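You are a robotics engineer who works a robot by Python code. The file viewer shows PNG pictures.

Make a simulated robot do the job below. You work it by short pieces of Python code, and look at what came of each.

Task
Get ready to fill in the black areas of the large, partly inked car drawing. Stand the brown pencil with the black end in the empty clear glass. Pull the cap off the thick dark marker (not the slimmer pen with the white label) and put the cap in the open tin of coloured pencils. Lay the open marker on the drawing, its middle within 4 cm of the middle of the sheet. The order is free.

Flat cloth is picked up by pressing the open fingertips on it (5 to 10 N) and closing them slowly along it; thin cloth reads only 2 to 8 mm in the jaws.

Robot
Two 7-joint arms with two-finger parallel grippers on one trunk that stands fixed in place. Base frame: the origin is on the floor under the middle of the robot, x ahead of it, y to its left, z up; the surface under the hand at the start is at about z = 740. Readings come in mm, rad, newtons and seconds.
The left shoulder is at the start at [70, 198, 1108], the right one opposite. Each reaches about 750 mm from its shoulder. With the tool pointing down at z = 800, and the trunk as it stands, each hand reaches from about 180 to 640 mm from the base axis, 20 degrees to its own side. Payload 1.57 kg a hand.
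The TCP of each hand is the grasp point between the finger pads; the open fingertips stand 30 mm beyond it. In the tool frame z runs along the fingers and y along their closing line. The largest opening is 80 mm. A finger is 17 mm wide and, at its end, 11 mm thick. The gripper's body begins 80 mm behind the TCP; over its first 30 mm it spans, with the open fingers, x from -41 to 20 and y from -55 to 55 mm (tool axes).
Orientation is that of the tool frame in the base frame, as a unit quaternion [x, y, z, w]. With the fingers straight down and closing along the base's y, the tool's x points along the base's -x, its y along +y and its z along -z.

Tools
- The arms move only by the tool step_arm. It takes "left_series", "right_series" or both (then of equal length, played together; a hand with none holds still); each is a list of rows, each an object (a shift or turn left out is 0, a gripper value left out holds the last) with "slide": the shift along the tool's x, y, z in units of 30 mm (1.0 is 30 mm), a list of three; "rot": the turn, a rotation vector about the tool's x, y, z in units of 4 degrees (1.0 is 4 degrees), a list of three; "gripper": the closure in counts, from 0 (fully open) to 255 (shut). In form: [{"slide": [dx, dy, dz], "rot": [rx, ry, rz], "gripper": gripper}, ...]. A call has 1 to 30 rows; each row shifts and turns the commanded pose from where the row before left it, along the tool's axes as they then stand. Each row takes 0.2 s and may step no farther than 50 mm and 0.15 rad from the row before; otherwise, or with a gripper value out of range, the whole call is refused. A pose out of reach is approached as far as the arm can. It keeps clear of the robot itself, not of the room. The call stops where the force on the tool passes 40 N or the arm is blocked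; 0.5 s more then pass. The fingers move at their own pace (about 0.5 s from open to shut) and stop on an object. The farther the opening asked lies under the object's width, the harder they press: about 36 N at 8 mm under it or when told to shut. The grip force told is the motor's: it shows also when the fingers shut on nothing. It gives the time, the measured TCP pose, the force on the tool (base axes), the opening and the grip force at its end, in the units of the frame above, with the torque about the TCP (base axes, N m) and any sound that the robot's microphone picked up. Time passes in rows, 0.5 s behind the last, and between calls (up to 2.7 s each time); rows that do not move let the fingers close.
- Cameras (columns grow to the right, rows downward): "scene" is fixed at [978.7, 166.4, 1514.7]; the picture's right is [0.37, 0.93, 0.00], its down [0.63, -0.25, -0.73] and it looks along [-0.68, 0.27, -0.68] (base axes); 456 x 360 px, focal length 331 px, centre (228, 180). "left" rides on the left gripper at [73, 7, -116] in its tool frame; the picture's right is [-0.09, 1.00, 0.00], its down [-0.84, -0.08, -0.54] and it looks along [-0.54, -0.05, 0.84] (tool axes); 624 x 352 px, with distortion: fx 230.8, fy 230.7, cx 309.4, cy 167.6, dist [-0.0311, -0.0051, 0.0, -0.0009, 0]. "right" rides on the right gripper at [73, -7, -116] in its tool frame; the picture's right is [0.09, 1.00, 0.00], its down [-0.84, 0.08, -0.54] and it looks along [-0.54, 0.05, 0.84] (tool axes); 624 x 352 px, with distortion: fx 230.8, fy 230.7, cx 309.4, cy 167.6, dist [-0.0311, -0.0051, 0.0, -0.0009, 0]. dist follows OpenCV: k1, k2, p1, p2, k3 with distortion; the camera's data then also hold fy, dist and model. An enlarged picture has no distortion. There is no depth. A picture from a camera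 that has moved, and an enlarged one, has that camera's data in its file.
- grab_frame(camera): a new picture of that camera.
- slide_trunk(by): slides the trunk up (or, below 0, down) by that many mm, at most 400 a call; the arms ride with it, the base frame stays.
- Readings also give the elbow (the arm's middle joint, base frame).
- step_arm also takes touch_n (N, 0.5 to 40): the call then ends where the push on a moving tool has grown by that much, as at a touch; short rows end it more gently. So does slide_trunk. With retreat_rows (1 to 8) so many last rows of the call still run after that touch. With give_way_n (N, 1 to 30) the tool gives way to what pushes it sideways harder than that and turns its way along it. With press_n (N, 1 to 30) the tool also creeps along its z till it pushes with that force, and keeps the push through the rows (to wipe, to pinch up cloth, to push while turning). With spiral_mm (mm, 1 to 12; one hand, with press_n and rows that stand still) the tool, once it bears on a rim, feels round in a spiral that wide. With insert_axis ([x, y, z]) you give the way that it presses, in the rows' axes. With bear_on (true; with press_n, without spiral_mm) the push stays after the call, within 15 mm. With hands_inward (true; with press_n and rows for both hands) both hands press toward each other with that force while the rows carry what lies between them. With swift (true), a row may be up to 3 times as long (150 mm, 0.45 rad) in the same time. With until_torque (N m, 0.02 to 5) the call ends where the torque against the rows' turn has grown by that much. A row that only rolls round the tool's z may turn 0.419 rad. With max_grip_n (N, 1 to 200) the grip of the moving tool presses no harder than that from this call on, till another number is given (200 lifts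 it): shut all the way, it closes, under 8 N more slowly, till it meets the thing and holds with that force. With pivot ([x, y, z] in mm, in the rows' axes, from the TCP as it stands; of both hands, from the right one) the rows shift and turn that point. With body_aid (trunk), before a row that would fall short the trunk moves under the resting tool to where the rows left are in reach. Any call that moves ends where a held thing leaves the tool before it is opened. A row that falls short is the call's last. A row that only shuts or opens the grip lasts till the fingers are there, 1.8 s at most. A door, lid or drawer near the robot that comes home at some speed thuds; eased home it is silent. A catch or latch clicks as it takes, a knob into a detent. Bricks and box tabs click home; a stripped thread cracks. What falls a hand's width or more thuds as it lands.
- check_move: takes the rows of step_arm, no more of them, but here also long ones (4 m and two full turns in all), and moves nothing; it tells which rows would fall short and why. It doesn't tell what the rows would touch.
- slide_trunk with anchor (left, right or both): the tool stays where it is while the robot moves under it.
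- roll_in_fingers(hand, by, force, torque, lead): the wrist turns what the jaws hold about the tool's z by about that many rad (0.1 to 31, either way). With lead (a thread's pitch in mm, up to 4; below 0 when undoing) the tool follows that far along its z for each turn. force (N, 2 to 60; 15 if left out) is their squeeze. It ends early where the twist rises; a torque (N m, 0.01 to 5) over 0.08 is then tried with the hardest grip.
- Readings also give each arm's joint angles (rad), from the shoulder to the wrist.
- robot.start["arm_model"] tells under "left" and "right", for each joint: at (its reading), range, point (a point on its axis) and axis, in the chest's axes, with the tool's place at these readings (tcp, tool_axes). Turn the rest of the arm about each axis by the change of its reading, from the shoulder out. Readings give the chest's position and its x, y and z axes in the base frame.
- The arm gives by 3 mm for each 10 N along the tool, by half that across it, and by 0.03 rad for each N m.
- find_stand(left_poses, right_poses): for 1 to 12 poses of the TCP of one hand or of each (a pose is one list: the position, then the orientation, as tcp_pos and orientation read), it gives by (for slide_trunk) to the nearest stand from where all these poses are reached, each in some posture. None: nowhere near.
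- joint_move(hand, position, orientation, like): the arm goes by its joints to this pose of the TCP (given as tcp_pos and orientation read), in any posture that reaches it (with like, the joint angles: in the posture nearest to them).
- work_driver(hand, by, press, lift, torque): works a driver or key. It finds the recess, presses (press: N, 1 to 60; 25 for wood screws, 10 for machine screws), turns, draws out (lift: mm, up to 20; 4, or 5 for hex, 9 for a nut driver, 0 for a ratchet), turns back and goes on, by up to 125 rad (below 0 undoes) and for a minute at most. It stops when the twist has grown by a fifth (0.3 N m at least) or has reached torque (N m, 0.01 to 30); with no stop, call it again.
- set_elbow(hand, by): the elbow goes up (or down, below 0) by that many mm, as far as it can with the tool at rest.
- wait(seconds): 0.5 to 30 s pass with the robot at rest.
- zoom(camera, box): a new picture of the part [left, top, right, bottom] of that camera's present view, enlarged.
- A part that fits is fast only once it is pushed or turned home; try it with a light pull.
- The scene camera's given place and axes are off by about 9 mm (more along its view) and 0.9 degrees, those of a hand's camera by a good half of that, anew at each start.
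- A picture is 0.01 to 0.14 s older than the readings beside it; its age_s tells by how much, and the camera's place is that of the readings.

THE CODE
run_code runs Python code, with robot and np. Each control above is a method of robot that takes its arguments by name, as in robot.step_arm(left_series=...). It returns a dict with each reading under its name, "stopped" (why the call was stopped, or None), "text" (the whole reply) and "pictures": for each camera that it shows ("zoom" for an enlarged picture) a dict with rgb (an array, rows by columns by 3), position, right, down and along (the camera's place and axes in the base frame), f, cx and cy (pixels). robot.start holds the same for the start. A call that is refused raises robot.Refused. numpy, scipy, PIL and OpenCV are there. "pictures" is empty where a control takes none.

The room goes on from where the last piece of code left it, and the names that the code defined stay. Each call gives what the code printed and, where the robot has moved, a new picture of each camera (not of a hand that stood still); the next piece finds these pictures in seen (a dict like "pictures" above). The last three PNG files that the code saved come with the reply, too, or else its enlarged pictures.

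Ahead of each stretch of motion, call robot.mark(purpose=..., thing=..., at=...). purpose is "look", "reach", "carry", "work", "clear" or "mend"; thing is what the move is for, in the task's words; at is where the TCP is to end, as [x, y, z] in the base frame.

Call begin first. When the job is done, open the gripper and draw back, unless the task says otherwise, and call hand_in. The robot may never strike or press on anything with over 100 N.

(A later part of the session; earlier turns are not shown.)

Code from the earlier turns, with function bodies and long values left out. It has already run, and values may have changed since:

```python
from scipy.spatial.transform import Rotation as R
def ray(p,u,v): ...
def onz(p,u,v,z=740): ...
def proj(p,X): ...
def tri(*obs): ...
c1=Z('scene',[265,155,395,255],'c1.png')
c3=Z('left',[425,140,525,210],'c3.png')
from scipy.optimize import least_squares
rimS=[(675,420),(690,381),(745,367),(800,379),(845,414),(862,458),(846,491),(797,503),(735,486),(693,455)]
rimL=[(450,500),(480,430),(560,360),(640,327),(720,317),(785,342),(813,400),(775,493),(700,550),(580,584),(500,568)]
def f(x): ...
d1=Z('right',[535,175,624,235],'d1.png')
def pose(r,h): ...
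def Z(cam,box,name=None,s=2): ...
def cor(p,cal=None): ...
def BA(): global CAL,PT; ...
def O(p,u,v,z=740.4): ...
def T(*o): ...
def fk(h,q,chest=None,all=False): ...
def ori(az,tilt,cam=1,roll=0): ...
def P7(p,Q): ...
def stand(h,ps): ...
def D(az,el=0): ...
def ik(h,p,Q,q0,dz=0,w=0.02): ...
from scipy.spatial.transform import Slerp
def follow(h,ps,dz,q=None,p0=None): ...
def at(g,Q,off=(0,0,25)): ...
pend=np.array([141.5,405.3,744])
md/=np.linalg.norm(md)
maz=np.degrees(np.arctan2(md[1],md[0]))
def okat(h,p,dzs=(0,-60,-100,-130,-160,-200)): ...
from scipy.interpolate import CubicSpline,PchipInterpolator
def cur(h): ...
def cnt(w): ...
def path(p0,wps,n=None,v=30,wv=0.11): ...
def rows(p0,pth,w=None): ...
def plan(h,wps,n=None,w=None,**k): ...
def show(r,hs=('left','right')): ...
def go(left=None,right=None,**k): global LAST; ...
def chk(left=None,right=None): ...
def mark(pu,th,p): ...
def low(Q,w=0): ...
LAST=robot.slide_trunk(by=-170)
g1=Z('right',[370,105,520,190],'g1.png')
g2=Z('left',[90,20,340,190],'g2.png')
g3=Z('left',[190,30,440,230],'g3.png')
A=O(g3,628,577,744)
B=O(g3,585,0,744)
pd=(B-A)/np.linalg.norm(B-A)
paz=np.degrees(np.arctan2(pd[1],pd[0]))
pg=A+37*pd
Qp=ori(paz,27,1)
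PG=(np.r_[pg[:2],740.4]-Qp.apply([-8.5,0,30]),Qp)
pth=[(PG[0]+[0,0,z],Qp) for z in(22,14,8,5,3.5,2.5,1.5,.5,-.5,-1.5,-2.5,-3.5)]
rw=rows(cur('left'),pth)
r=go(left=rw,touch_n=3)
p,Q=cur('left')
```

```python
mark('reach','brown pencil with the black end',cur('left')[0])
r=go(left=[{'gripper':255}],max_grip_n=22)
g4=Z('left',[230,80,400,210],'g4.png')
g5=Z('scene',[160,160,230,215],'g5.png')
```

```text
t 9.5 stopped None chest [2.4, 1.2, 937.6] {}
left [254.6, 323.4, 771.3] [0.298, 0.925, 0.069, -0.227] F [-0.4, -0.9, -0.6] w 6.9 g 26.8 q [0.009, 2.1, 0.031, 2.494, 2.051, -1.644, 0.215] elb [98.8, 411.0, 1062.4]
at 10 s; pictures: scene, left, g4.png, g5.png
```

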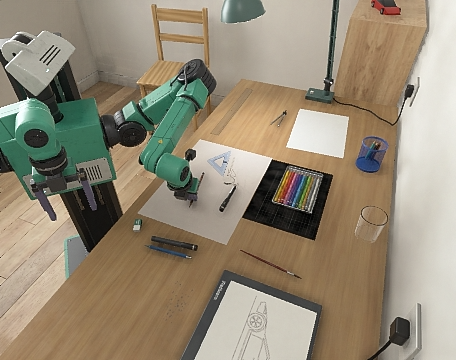

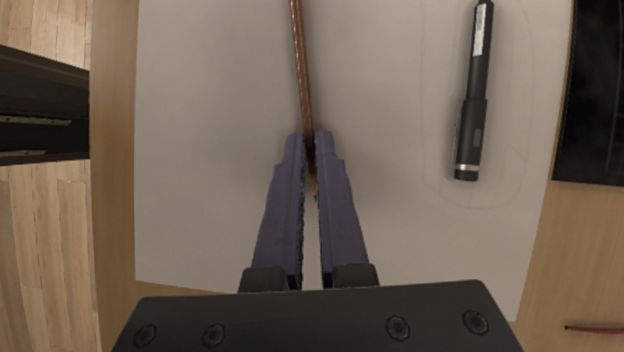

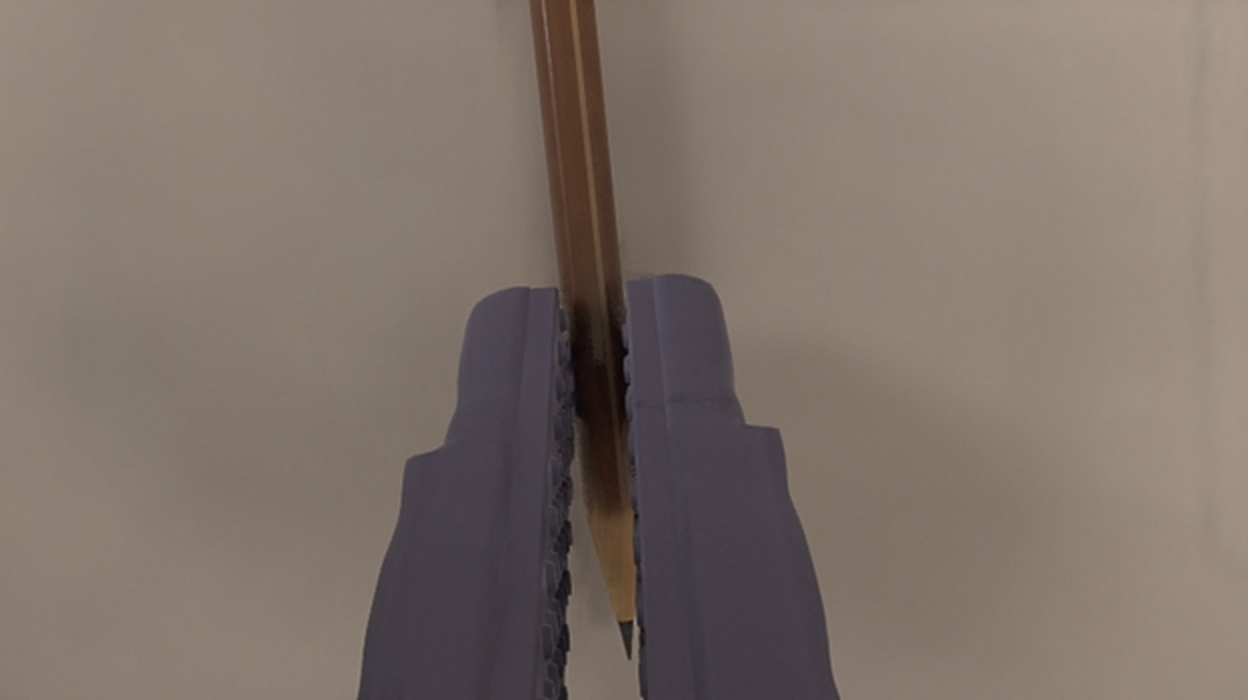

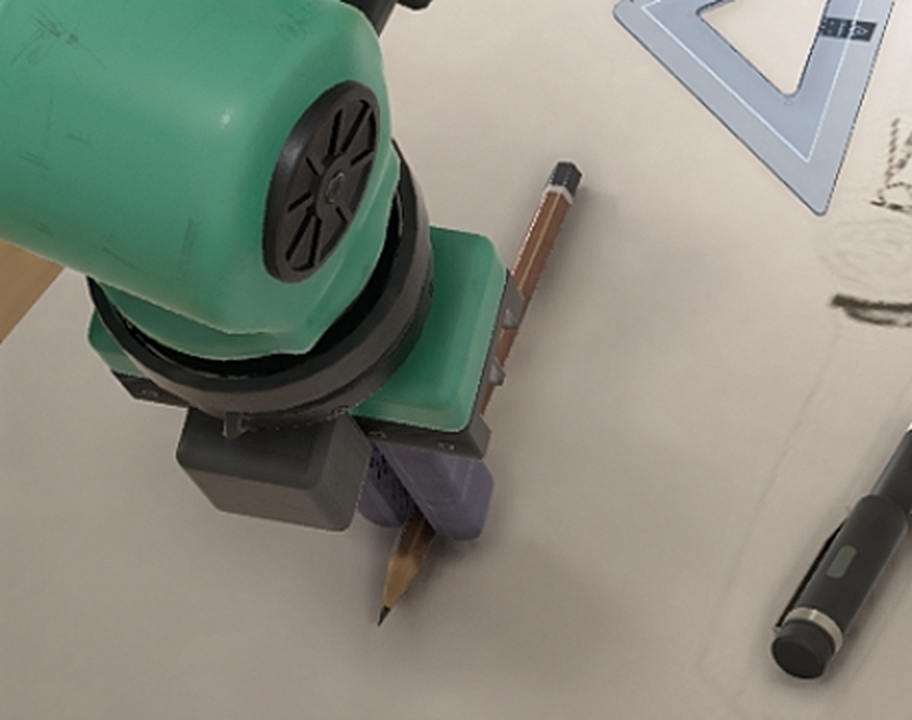

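```python
p,Q=cur('left')
tipT=Q.inv().apply(O(g4,630,660,744.2)-p);print('tip',tipT,Q.inv().apply(O(g5,380,624,744.2)-p))
endT=Q.inv().apply(O(g5,567,168,744.2)-p);print('end',endT,np.linalg.norm(endT-tipT))
dT=Q.inv().apply(O(g4,564,0,744.2)-p)-tipT;dT/=np.linalg.norm(dT);print(dT)
endT=tipT+168*dT;print(endT)
def f(x):
    return [np.linalg.norm(O(p,u,v,x[2])[:2]-x[:2])-x[3] for p,L in((c1,rimS),(c3,rimL)) for u,v in L]
o=least_squares(f,[560,750,826,35]);print('rim',o.x,o.fun.round(1));G=o.x[:3]
print('bottom',T((c1,713,557),(c3,433,255),(d1,412,208)), np.linalg.norm(O(c1,645,540,750)-O(c1,782,575,750)))
Qg=ori(48,85,-1);dg=Qg.apply(dT);print('pencil dir',dg,np.degrees(np.arccos(-dg[2])))
LOW=np.r_[G[:2],751.5]+18*D(48)
IN=at(LOW,Qg,endT);OVER=at(LOW+[0,0,98]-20*D(48),Qg,endT);print(IN[0],OVER[0])
sl=Slerp([0,1],R.concatenate([Q,Qg]))
wps=[(p+[2,2,35],Q),(p+[45,65,140],sl(.25)),(OVER[0]+[-70,-90,5],sl(.8)),OVER]
pth=path((p,Q),wps,v=36,wv=.12)
for a,b in pth:print(a.round(),(a+b.apply(endT)).round(),(a+b.apply([73,7,-116])).round())
rw=rows((p,Q),pth);print(len(rw));chk(rw+rows(OVER,[IN]))
```

```text
tip [-37.652   0.881  10.981] [-37.031   3.437  11.281]
end [111.053  -1.005  88.197] 167.56821091781282
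[ 0.887 -0.019  0.461]
[111.414  -2.314  88.395]
rim [565.094 747.944 827.249  34.391] [ 0.1  0.1 -0.2  0.7 -0.3 -0.5  0.6  0.3 -0.4 -0.2  0.7  0.  -0.  -0.1
  0.4 -0.3 -0.6  0.4  0.4 -0.2 -0.8]
bottom (array([565.1, 748.9, 751.3]), [0.4, 0.2, 0.4]) 53.20214228621836
pencil dir [ 0.27   0.271 -0.924] 22.469313500139457
[522.993 704.645 870.194] [509.611 689.782 968.194]
[255. 323. 774.] [140. 403. 747.] [250. 337. 910.]
[255. 324. 782.] [140. 403. 755.] [250. 337. 918.]
[256. 324. 795.] [141. 404. 767.] [251. 337. 931.]
[257. 326. 810.] [142. 404. 781.] [251. 339. 946.]
[260. 330. 827.] [145. 405. 792.] [244. 341. 963.]
[265. 337. 847.] [150. 409. 803.] [238. 347. 982.]
[273. 349. 870.] [160. 416. 815.] [ 233.  356. 1001.]
[284. 365. 890.] [174. 427. 825.] [ 230.  367. 1016.]
[294. 381. 906.] [189. 439. 830.] [ 227.  379. 1025.]
[305. 396. 916.] [205. 450. 830.] [ 226.  390. 1028.]
[315. 412. 925.] [223. 463. 830.] [ 226.  400. 1028.]
[326. 429. 934.] [242. 477. 830.] [ 227.  412. 1027.]
[338. 447. 942.] [262. 492. 830.] [ 230.  424. 1024.]
[350. 466. 949.] [284. 509. 830.] [ 236.  437. 1019.]
[362. 485. 955.] [308. 527. 831.] [ 243.  450. 1013.]
[376. 506. 961.] [332. 547. 832.] [ 253.  464. 1006.]
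[389. 526. 966.] [357. 567. 833.] [264. 479. 997.]
[403. 547. 969.] [383. 588. 835.] [278. 493. 987.]
[417. 568. 972.] [409. 610. 836.] [294. 508. 976.]
[432. 589. 973.] [436. 633. 838.] [312. 524. 964.]
[447. 610. 973.] [463. 656. 839.] [332. 540. 951.]
[463. 631. 973.] [490. 679. 842.] [353. 555. 939.]
[477. 648. 972.] [512. 699. 844.] [373. 569. 929.]
[488. 663. 971.] [531. 716. 846.] [390. 581. 920.]
[498. 675. 970.] [545. 729. 847.] [404. 591. 914.]
[504. 683. 969.] [556. 739. 849.] [414. 598. 909.]
[508. 688. 968.] [562. 745. 849.] [421. 602. 907.]
[510. 690. 968.] [564. 746. 849.] [423. 604. 906.]
28
every row is in reach
at 10 s; pictures: scene
```

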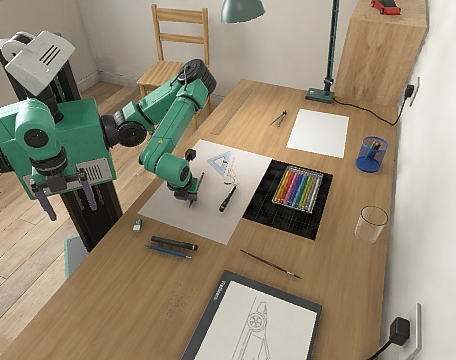

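```python
mark('carry','brown pencil with the black end',IN[0])
r=go(left=rw)
h1=Z('scene',[315,150,425,250],'h1.png')
h2=Z('left',[180,0,440,200],'h2.png')
p,Q=cur('left');print(proj(cor(h1),p+Q.apply(endT)),proj(cor(h1),p+Q.apply(tipT)),p+Q.apply(endT))
```

```text
t 15.9 stopped None chest [2.1, 0.5, 937.8] {}
left [508.7, 690.0, 970.8] [-0.297, 0.672, 0.275, 0.62] F [0.1, 0.1, 1.0] w 6.9 g 26.5 q [0.862, 1.611, -0.909, 1.419, 0.11, -0.651, 1.532] elb [88.0, 448.0, 943.8]
[504.955 421.759] [441.184  46.763] [563.558 747.199 852.686]
at 16 s; pictures: scene, left, h1.png, h2.png
```

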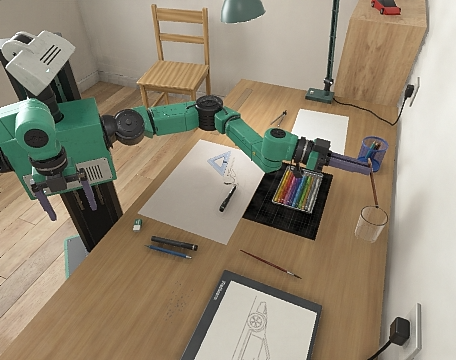

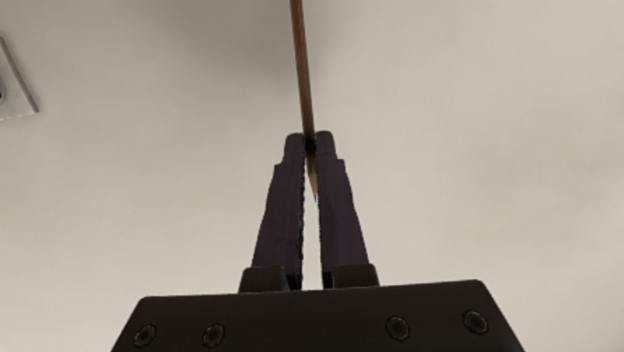

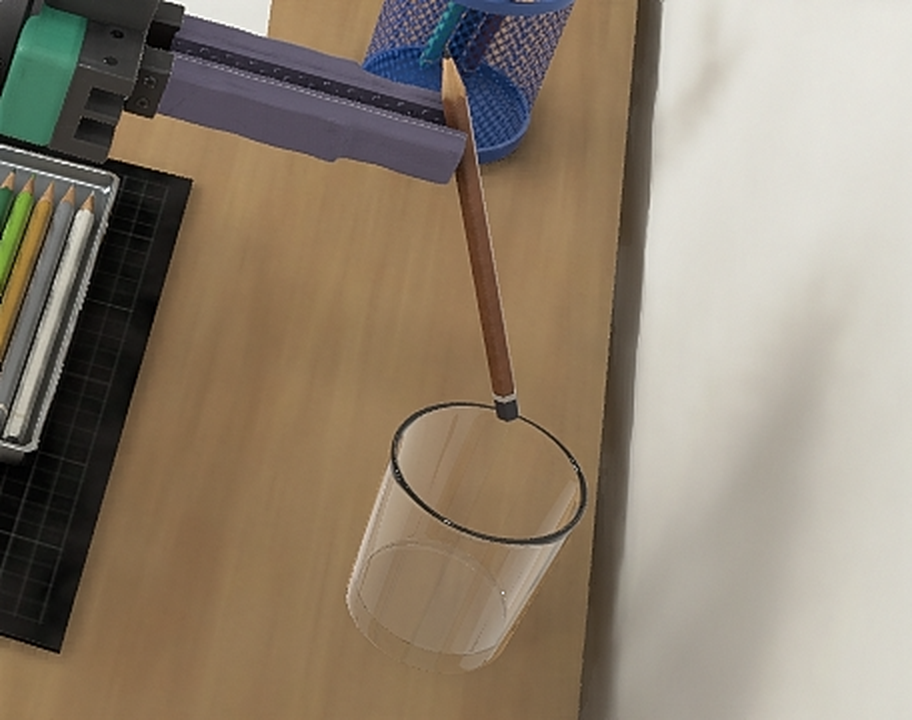

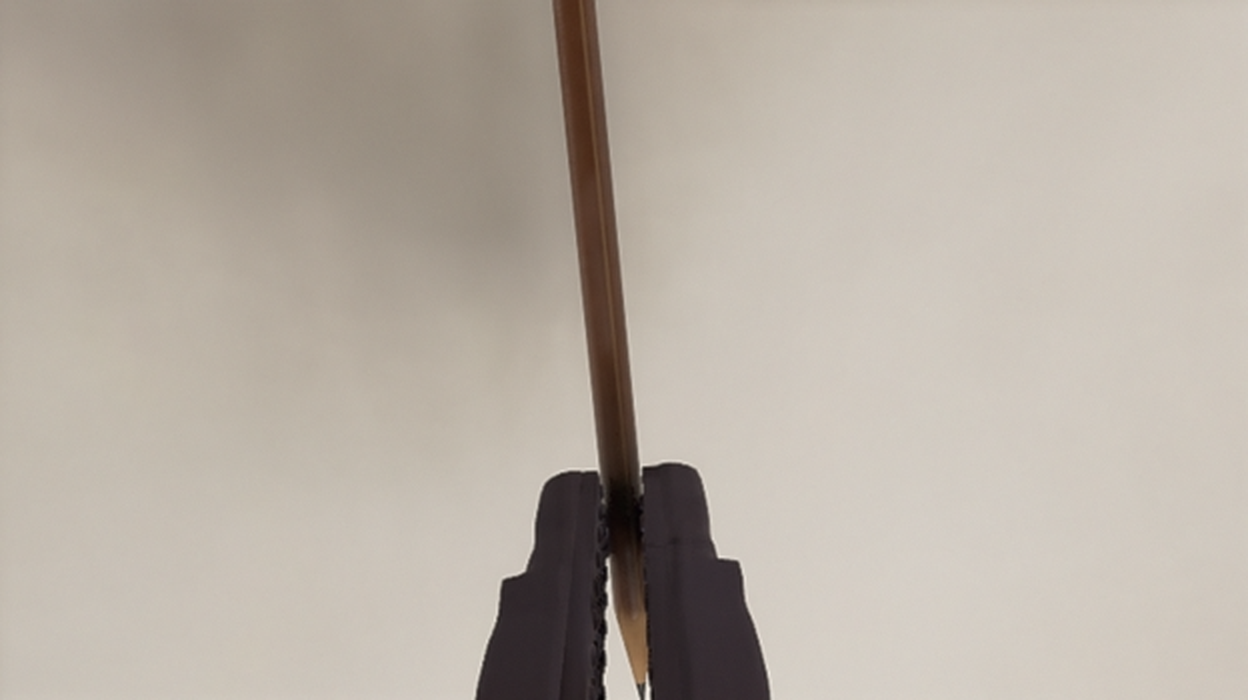

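```python
LOW=np.r_[G[:2],753.0]+17*D(48)
IN=at(LOW,Qg,endT)
rw=plan('left',[IN],n=12);chk(rw)
mark('carry','brown pencil with the black end',IN[0])
r=go(left=rw)
h1=Z('scene',[330,170,410,250],'h1.png')
h3=Z('scene',[250,140,370,235],'h3.png')
p,Q=cur('left');print(proj(cor(h1),p+Q.apply(endT)),proj(cor(h1),p+Q.apply(tipT)),p+Q.apply(endT), proj(cor(h3),p+Q.apply([73,7,-116])))
```

```text
every row is in reach
t 18.9 stopped None chest [1.8, 0.2, 937.8] {}
left [523.0, 702.9, 872.1] [-0.3, 0.675, 0.274, 0.616] F [-0.5, -0.7, 1.4] w 6.9 g 27.1 q [0.731, 1.491, -1.002, 1.197, -0.248, -0.543, 1.957] elb [111.1, 442.0, 914.1]
[479.175 580.64 ] [408.528 169.499] [576.864 759.196 753.097] [423.928 458.805]
at 19 s; pictures: scene, left, h1.png, h3.png
```

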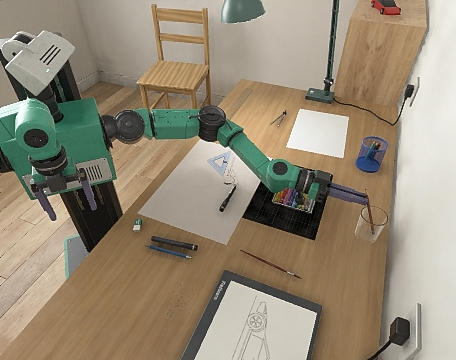

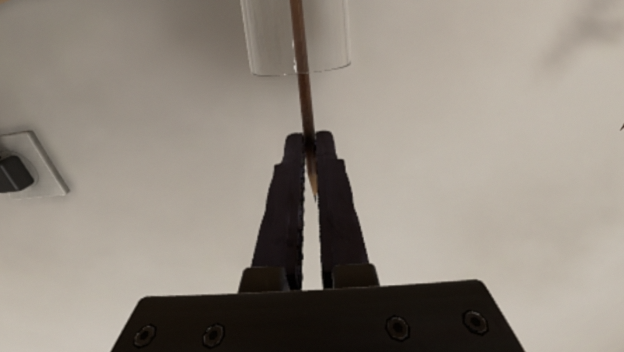

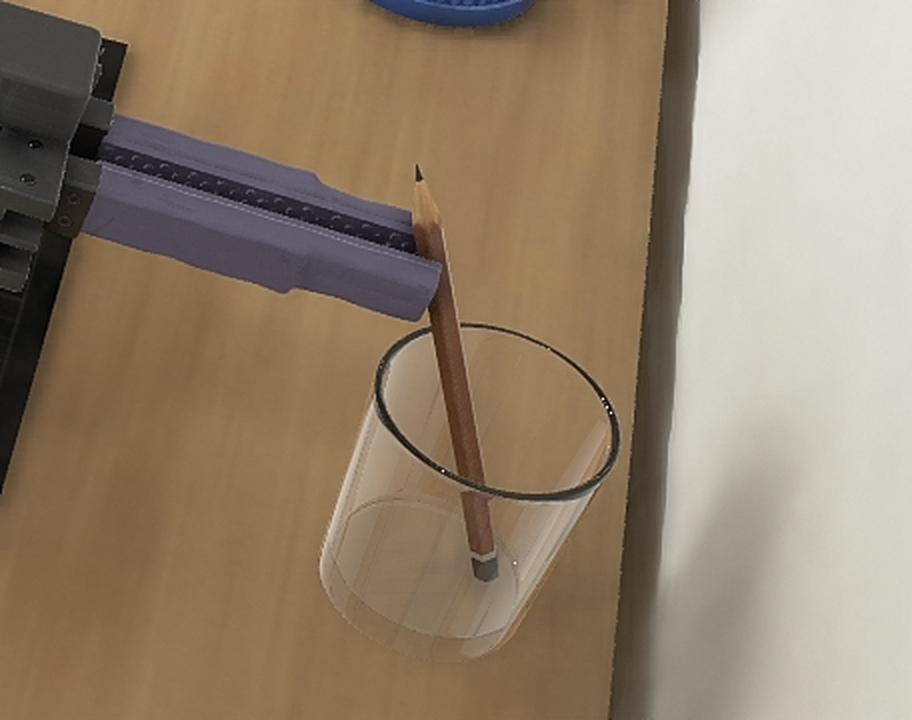

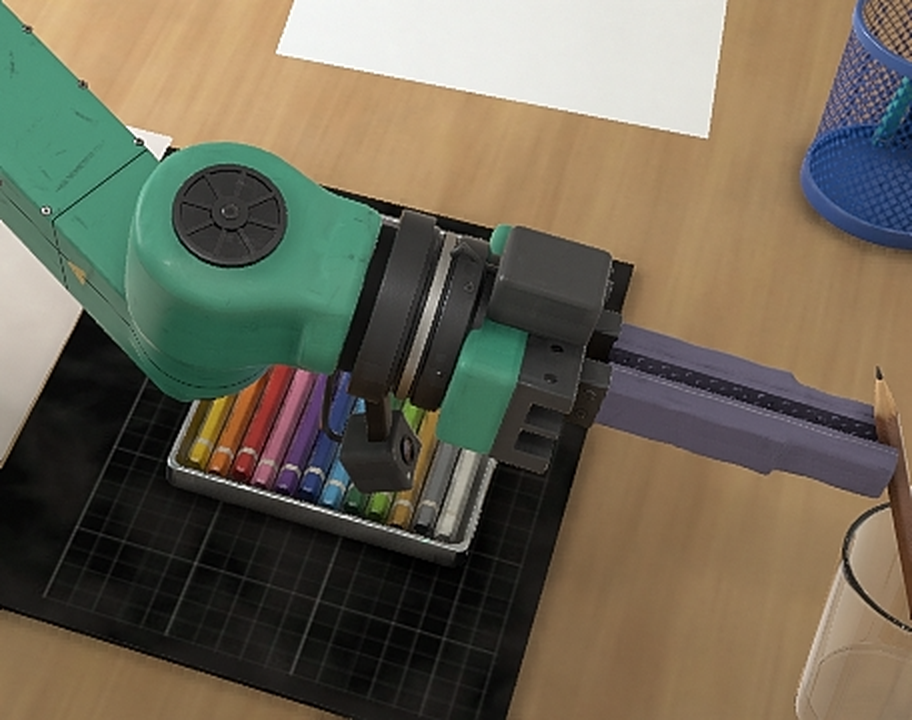

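```python
mark('clear','brown pencil with the black end',cur('left')[0])
r=go(left=[{'gripper':cnt(36)}]);print(r['text'][-200:])
h1=Z('scene',[330,170,410,250],'h1.png')
```

```text
t 19.7 stopped None chest [2.1, 0.5, 937.8] {}
left [523.9, 703.3, 872.8] [-0.3, 0.675, 0.273, 0.616] F [-0.4, -0.3, -1.3] w 35.7 g 0.0 q [0.733, 1.489, -1.002, 1.197, -0.244, -0.543, 1.951] elb [110.4, 444.7, 914.2]
 turn about the tool's z of: [4.887, -1.047]
trunk travel left (down, up): [-511.0, 429.0]
chest position: [2.1, 0.5, 937.8]
chest axes: [[1.0, 0.0, -0.002], [0.0, 1.0, -0.0017], [0.002, 0.0017, 1.0]]
at 20 s; pictures: scene, left, h1.png
```

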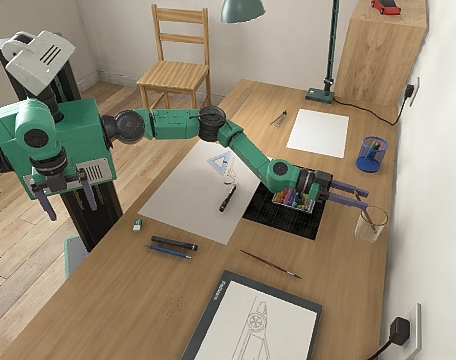

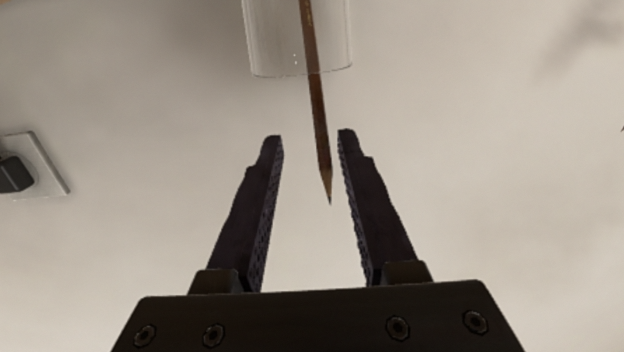

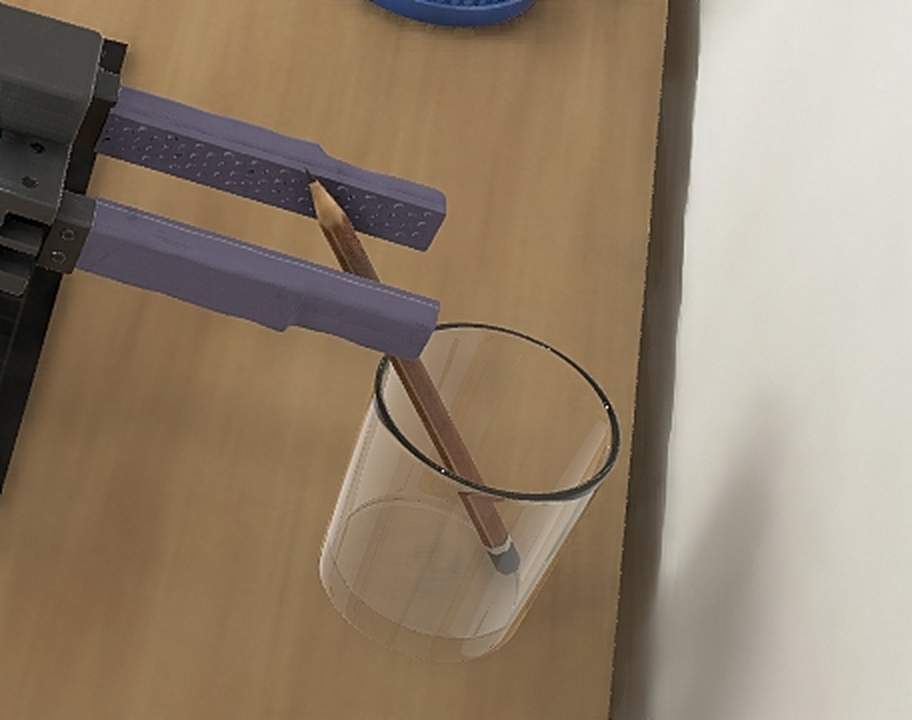

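```python
TILT=47
Qm=ori(maz,TILT,-1);nm=np.array([md[1],-md[0],0])
mg=PT['tail']+23*md
MG=(np.r_[(mg-1.2*nm)[:2],741.2]-Qm.apply([8.5,0,30]),Qm);print(MG[0],'cam',MG[0]+Qm.apply([73,-7,-116]))
gT=Qm.inv().apply(np.r_[mg[:2],748]-1.2*nm-MG[0]);print(gT)
HAZ=80;HG=np.array([385,235,800.])
HOLD=at(HG,ori(HAZ,TILT,-1,-40),gT)
CAPP=at(HG+90*D(HAZ),ori(HAZ,0,-1),(0,0,24))
WAIT=(CAPP[0]+[0,0,45],CAPP[1])
TINP=at([333,645,761],ori(135,0,-1),(0,0,24))
LAY=at(np.r_[199,406,748.3]-35*D(100),ori(100,TILT,-1),gT)
p,Q=cur('left');sl=Slerp([0,1],R.concatenate([Q,WAIT[1]]))
wl=[(p+Q.apply([0,0,-60])+[0,0,35],Q),(p+Q.apply([0,0,-150])+[10,-25,40],sl(.25)),WAIT]
wr=[(MG[0]+[0,0,32],Qm)]
pl_=path(cur('left'),wl,n=20);pr_=path(cur('right'),wr,n=20)
for a,b in zip(pl_,pr_):print((a[0]+a[1].apply([0,0,30])).round(),(a[0]+a[1].apply([90,0,-125])).round(),(b[0]+b[1].apply([0,0,30])).round())
rl=rows(cur('left'),pl_);rr=rows(cur('right'),pr_,w=(6,21))
chk(rl,rr)
chk(right=rr+rows(wr[0],[MG,(MG[0]+[0,0,25],Qm),HOLD,(LAY[0]+[10,-15,30],LAY[1]),LAY]))
chk(left=rl+rows(WAIT,[CAPP,(CAPP[0]+60*D(HAZ),CAPP[1]),(TINP[0]+[0,0,25],TINP[1]),TINP]))
```

```text
[357.455 184.001 767.876] cam [282.617  71.878 793.599]
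[ 3.527  0.    25.362]
[542. 724. 872.] [433. 603. 797.] [330.  18. 896.]
[536. 718. 880.] [427. 598. 804.] [331.  22. 894.]
[527. 709. 891.] [418. 588. 816.] [333.  27. 890.]
[514. 694. 904.] [405. 574. 829.] [335.  36. 884.]
[498. 673. 912.] [389. 549. 842.] [338.  47. 876.]
[478. 645. 914.] [371. 511. 864.] [341.  59. 868.]
[460. 615. 915.] [356. 472. 885.] [344.  71. 860.]
[449. 586. 913.] [349. 438. 903.] [347.  83. 852.]
[441. 558. 909.] [346. 406. 920.] [350.  96. 844.]
[434. 530. 905.] [346. 377. 937.] [353. 108. 836.]
[428. 502. 900.] [347. 350. 952.] [356. 121. 828.]
[422. 474. 894.] [349. 326. 965.] [358. 133. 821.]
[416. 446. 886.] [353. 304. 976.] [361. 145. 813.]
[411. 418. 878.] [358. 285. 985.] [363. 158. 806.]
[407. 390. 868.] [364. 268. 992.] [366. 170. 798.]
[404. 366. 859.] [371. 254. 995.] [367. 182. 791.]
[402. 347. 851.] [377. 245. 996.] [369. 190. 786.]
[401. 334. 844.] [381. 239. 995.] [370. 197. 782.]
[401. 326. 840.] [384. 236. 994.] [370. 200. 780.]
[401. 324. 839.] [385. 235. 994.] [371. 202. 779.]
every row is in reach
every row is in reach
every row is in reach
at 20 s; pictures: scene
```

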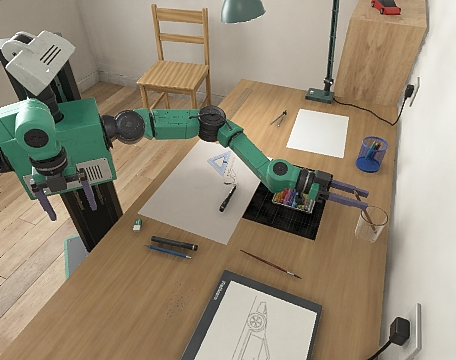

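```python
mark('reach','thick dark marker',MG[0])
r=go(left=rl,right=rr)
i1=Z('right',[230,50,400,190],'i1.png')
i2=Z('scene',[125,195,215,275],'i2.png')
i3=Z('left',[200,20,440,190],'i3.png')
for g in(i1,i2,i3):print([(n,proj(cor(g),PT[n]).round()) for n in ['blue tip','blue end','tail','capend']])
p,Q=cur('right');print([proj(cor(i1),MG[0]+Qm.apply([8.5,y,30])).round() for y in(-21.5,-10.5,10.5,21.5)])
```

```text
t 24.9 stopped None chest [2.2, 0.2, 937.5] {}
left [401.7, 322.6, 867.3] [-0.644, 0.765, -0.001, 0.002] F [-1.3, 0.1, -0.6] w 35.7 g 0.1 q [1.887, 1.346, -1.424, 2.026, 1.843, -1.939, 2.133] elb [147.0, 437.5, 963.1]
right [356.4, 182.4, 800.5] [-0.412, 0.819, 0.178, 0.357] F [0.0, -0.1, 0.3] w 21.0 g 0.0 q [1.895, 0.215, -1.902, 2.241, 0.757, -0.909, 1.51] elb [308.8, -227.5, 1006.6]
[('blue tip', array([345.,  24.])), ('blue end', array([409., 433.])), ('tail', array([570., 143.])), ('capend', array([542., 469.]))]
[('blue tip', array([223., 453.])), ('blue end', array([649., 566.])), ('tail', array([292., 388.])), ('capend', array([699., 478.]))]
[('blue tip', array([ 510., -815.])), ('blue end', array([277., 147.])), ('tail', array([ 637., -614.])), ('capend', array([403., 228.]))]
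[array([422., 176.]), array([500., 184.]), array([648., 200.]), array([724., 208.])]
at 25 s; pictures: scene, right, left, i1.png, i2.png, i3.png
```

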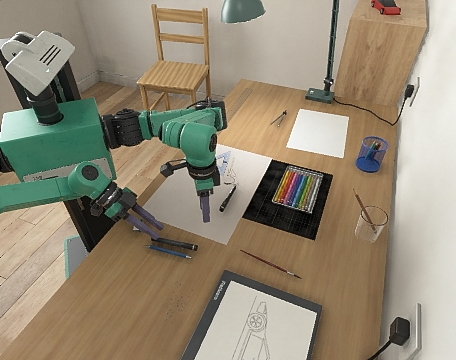

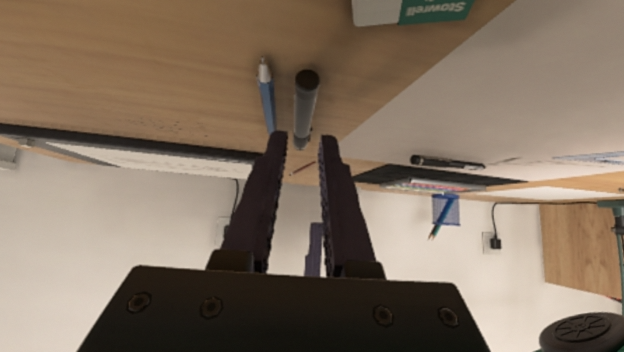

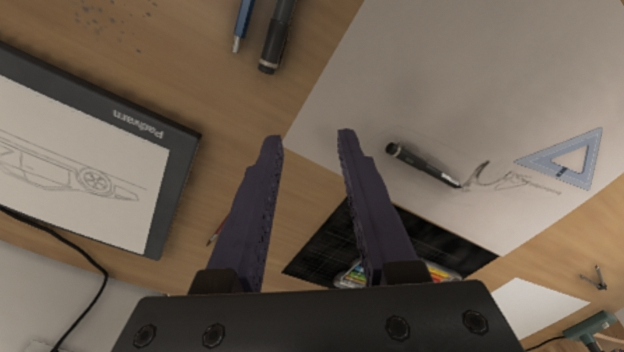

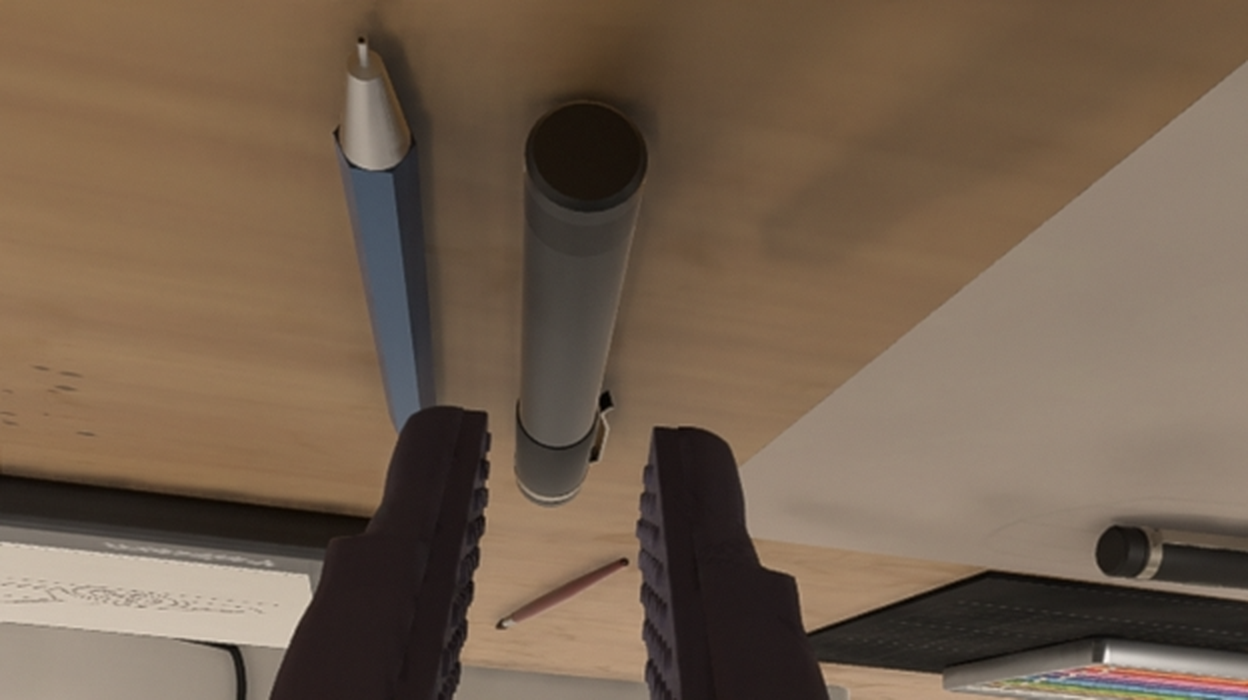

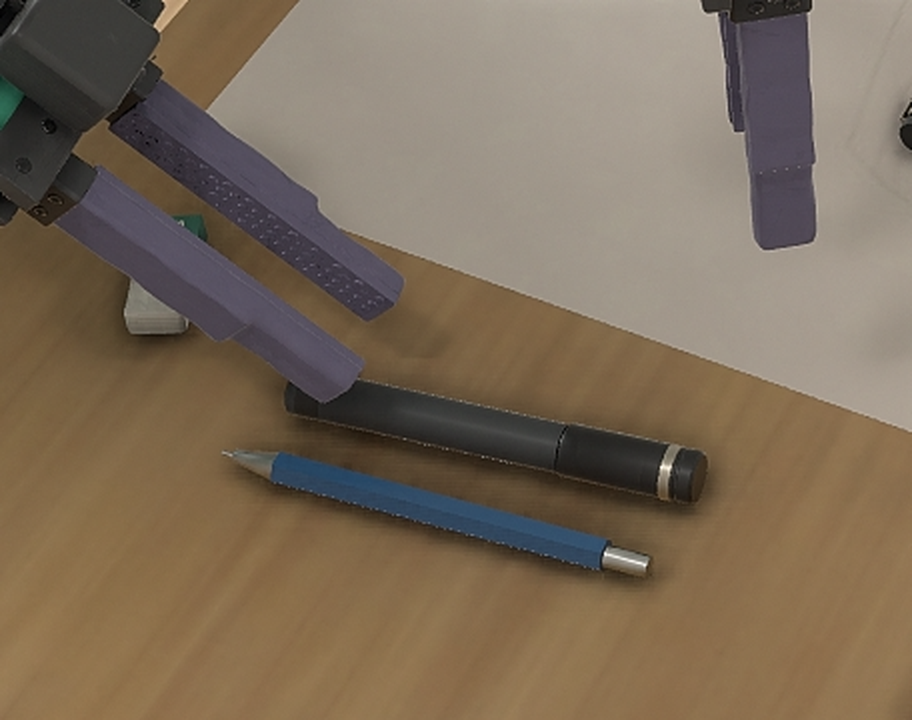

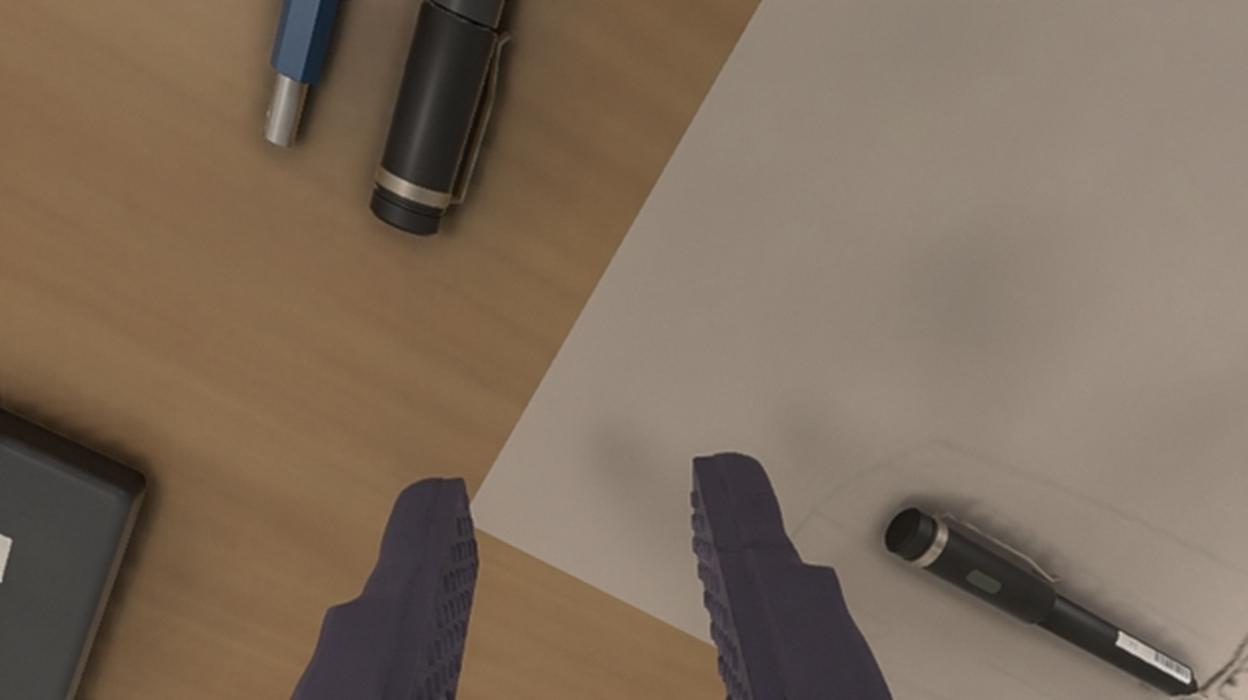

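```python
p,Q=cur('right')
print(proj(cor(i1),p+Q.apply([8.5,0,30])),proj(cor(i1),p+Q.apply([8.5,-10.5,30])),proj(cor(i1),p+Q.apply([8.5,-21.5,30])))
def onplane(pic,u,v,P0,n):
    o,d=ray(cor(pic),u,v);return o+d*((P0-o)@n)/(d@n)
def loc(X):d=X-PT['tail'];return np.array([d@md,d@nm,X[2]])
tl=onplane(i1,586,155,PT['tail'],md);jn=onplane(i1,558,407,PT['joint'],md);ce=onplane(i1,551,468,PT['capend']-6*md,md)
print(loc(tl),loc(jn),loc(ce),'r',loc(onplane(i1,525,153,PT['tail']+2*md,md)),loc(onplane(i1,648,163,PT['tail']+2*md,md)))
print('blue tip',loc(onplane(i1,362,40,PT['blue tip'],md)))
for s,u,v in((15,417,180),(25,420,210),(35,422,240)):print('blue edge',loc(onplane(i1,u,v,PT['tail']+s*md,md)))
print('fingers',loc(onplane(i1,570.5,420,p+Q.apply([8.5,0,30]),md)),loc(p+Q.apply([8.5,0,30])),loc(onplane(i1,400,428,p+Q.apply([3,0,30]),md)))
print('ori err',np.degrees((Q*Qm.inv()).as_rotvec()))
```

```text
[555.469 406.686] [477.357 399.696] [394.876 392.315]
[ -0.     -2.033 749.358] [ 90.895  -2.14  749.022] [127.999  -2.083 750.658] r [  2.      5.354 748.719] [  2.     -9.723 748.335]
blue tip [-11.931  23.603 745.739]
blue edge [ 15.     19.772 746.367]
blue edge [ 25.     20.288 745.24 ]
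blue edge [ 35.     20.845 744.688]
fingers [ 21.1    -3.179 775.511] [ 21.1    -1.031 773.832] [ 24.848  19.78  777.571]
ori err [-0.065 -0.137  0.043]
at 25 s; pictures: none, as the robot has not moved
```

```python
MG=(np.r_[(mg-1.8*nm)[:2],741.0]-Qm.apply([8.5,0,30]),Qm)
rw=rows(cur('right'),[(MG[0]+[0,0,z],Qm) for z in(24,16,10,5,2,0)])
mark('reach','thick dark marker',MG[0])
r=go(right=rw,touch_n=4)
p,Q=cur('right');print(loc(p+Q.apply([8.5,0,30])))
i1=Z('right',[230,70,400,210],'i1.png')
i2=Z('scene',[125,205,215,275],'i2.png')
```

```text
t 26.7 stopped None chest [2.3, 0.2, 937.5] {}
right [357.5, 185.5, 766.3] [-0.414, 0.818, 0.179, 0.357] F [0.1, 0.0, -0.6] w 21.0 g 0.1 q [1.822, 0.185, -1.977, 2.203, 0.625, -0.899, 1.559] elb [316.9, -220.7, 991.3]
[ 24.264  -2.076 739.645]
at 27 s; pictures: scene, right, i1.png, i2.png
```

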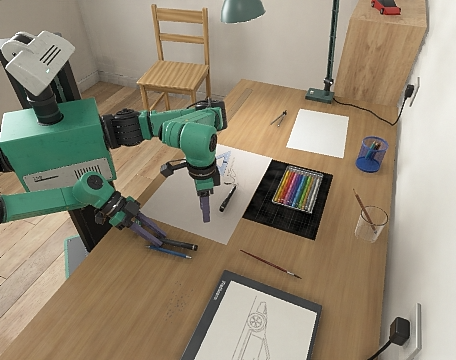

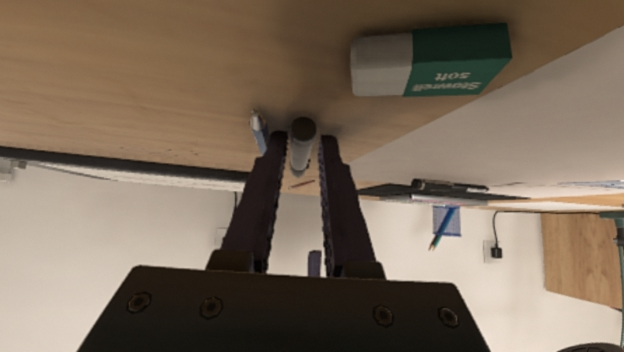

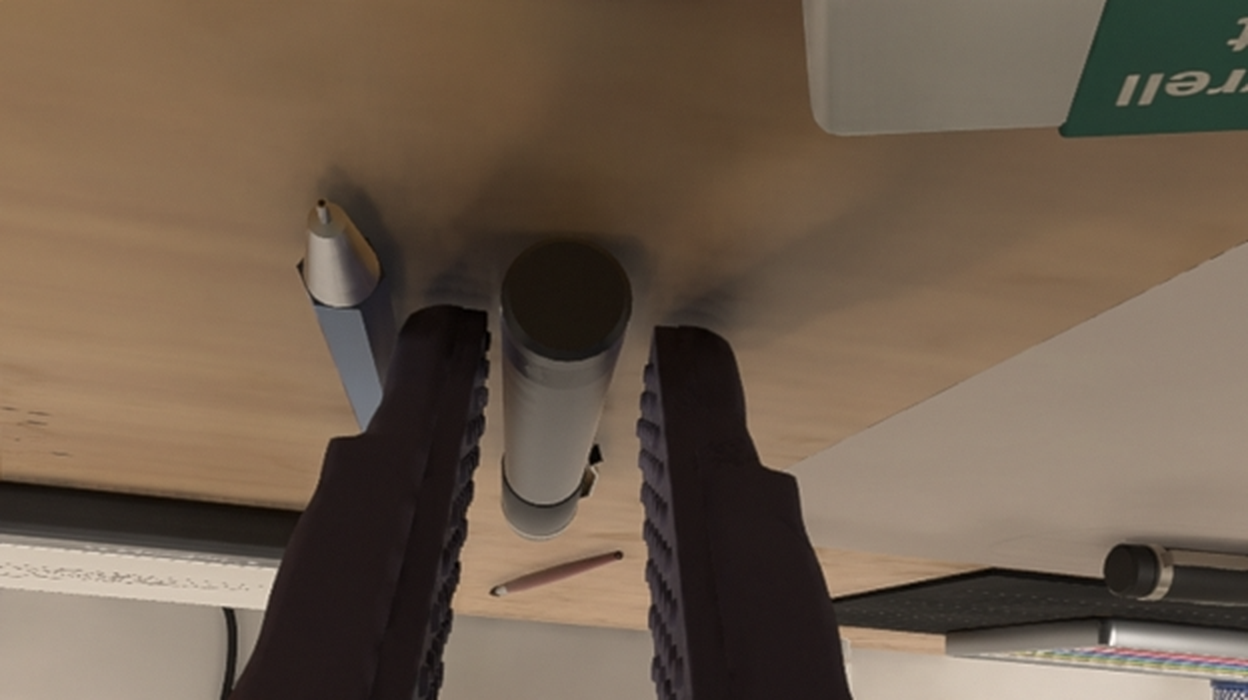

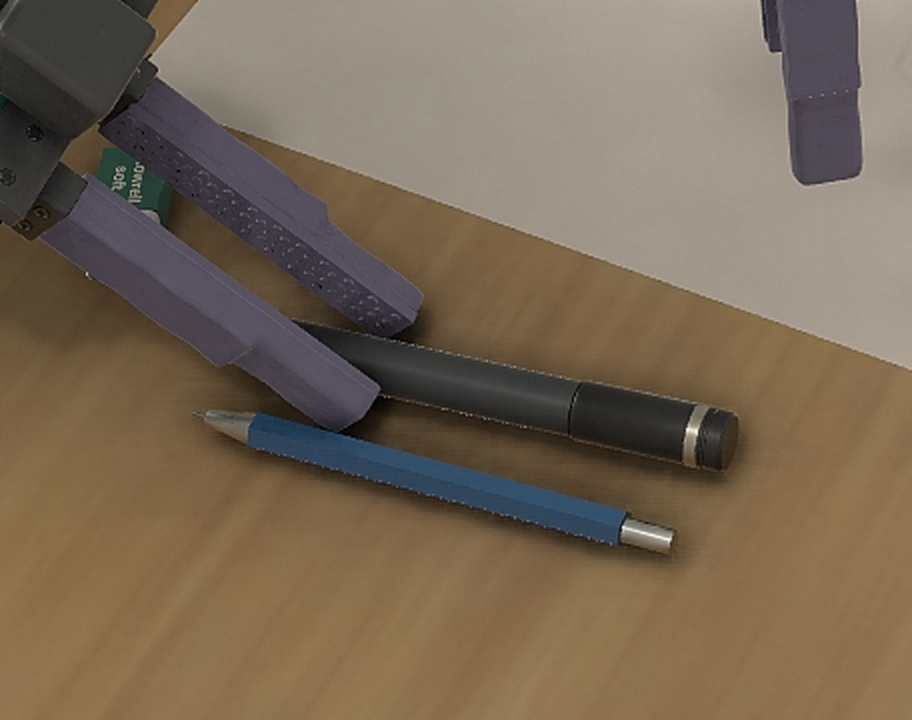

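```python
p,Q=cur('right')
mark('reach','thick dark marker',p)
r=go(right=rows((p,Q),[(p+1.2*nm,Q)],w=(0,0))+[{'gripper':255}])
p,Q=cur('right');print(loc(p+Q.apply([8.5,0,30])))
i1=Z('right',[230,70,400,210],'i1.png')
i2=Z('scene',[125,205,215,275],'i2.png')
i3=Z('left',[200,0,360,100],'i3.png')
GR=(p,Q)
```

```text
t 27.4 stopped None chest [2.2, 0.2, 937.5] {}
right [358.0, 185.0, 765.9] [-0.412, 0.819, 0.178, 0.356] F [0.6, 0.2, -0.9] w 13.4 g 35.8 q [1.822, 0.19, -1.977, 2.206, 0.627, -0.897, 1.557] elb [314.6, -217.0, 986.0]
[ 24.097  -1.33  739.205]
at 27 s; pictures: scene, right, i1.png, i2.png, i3.png
```

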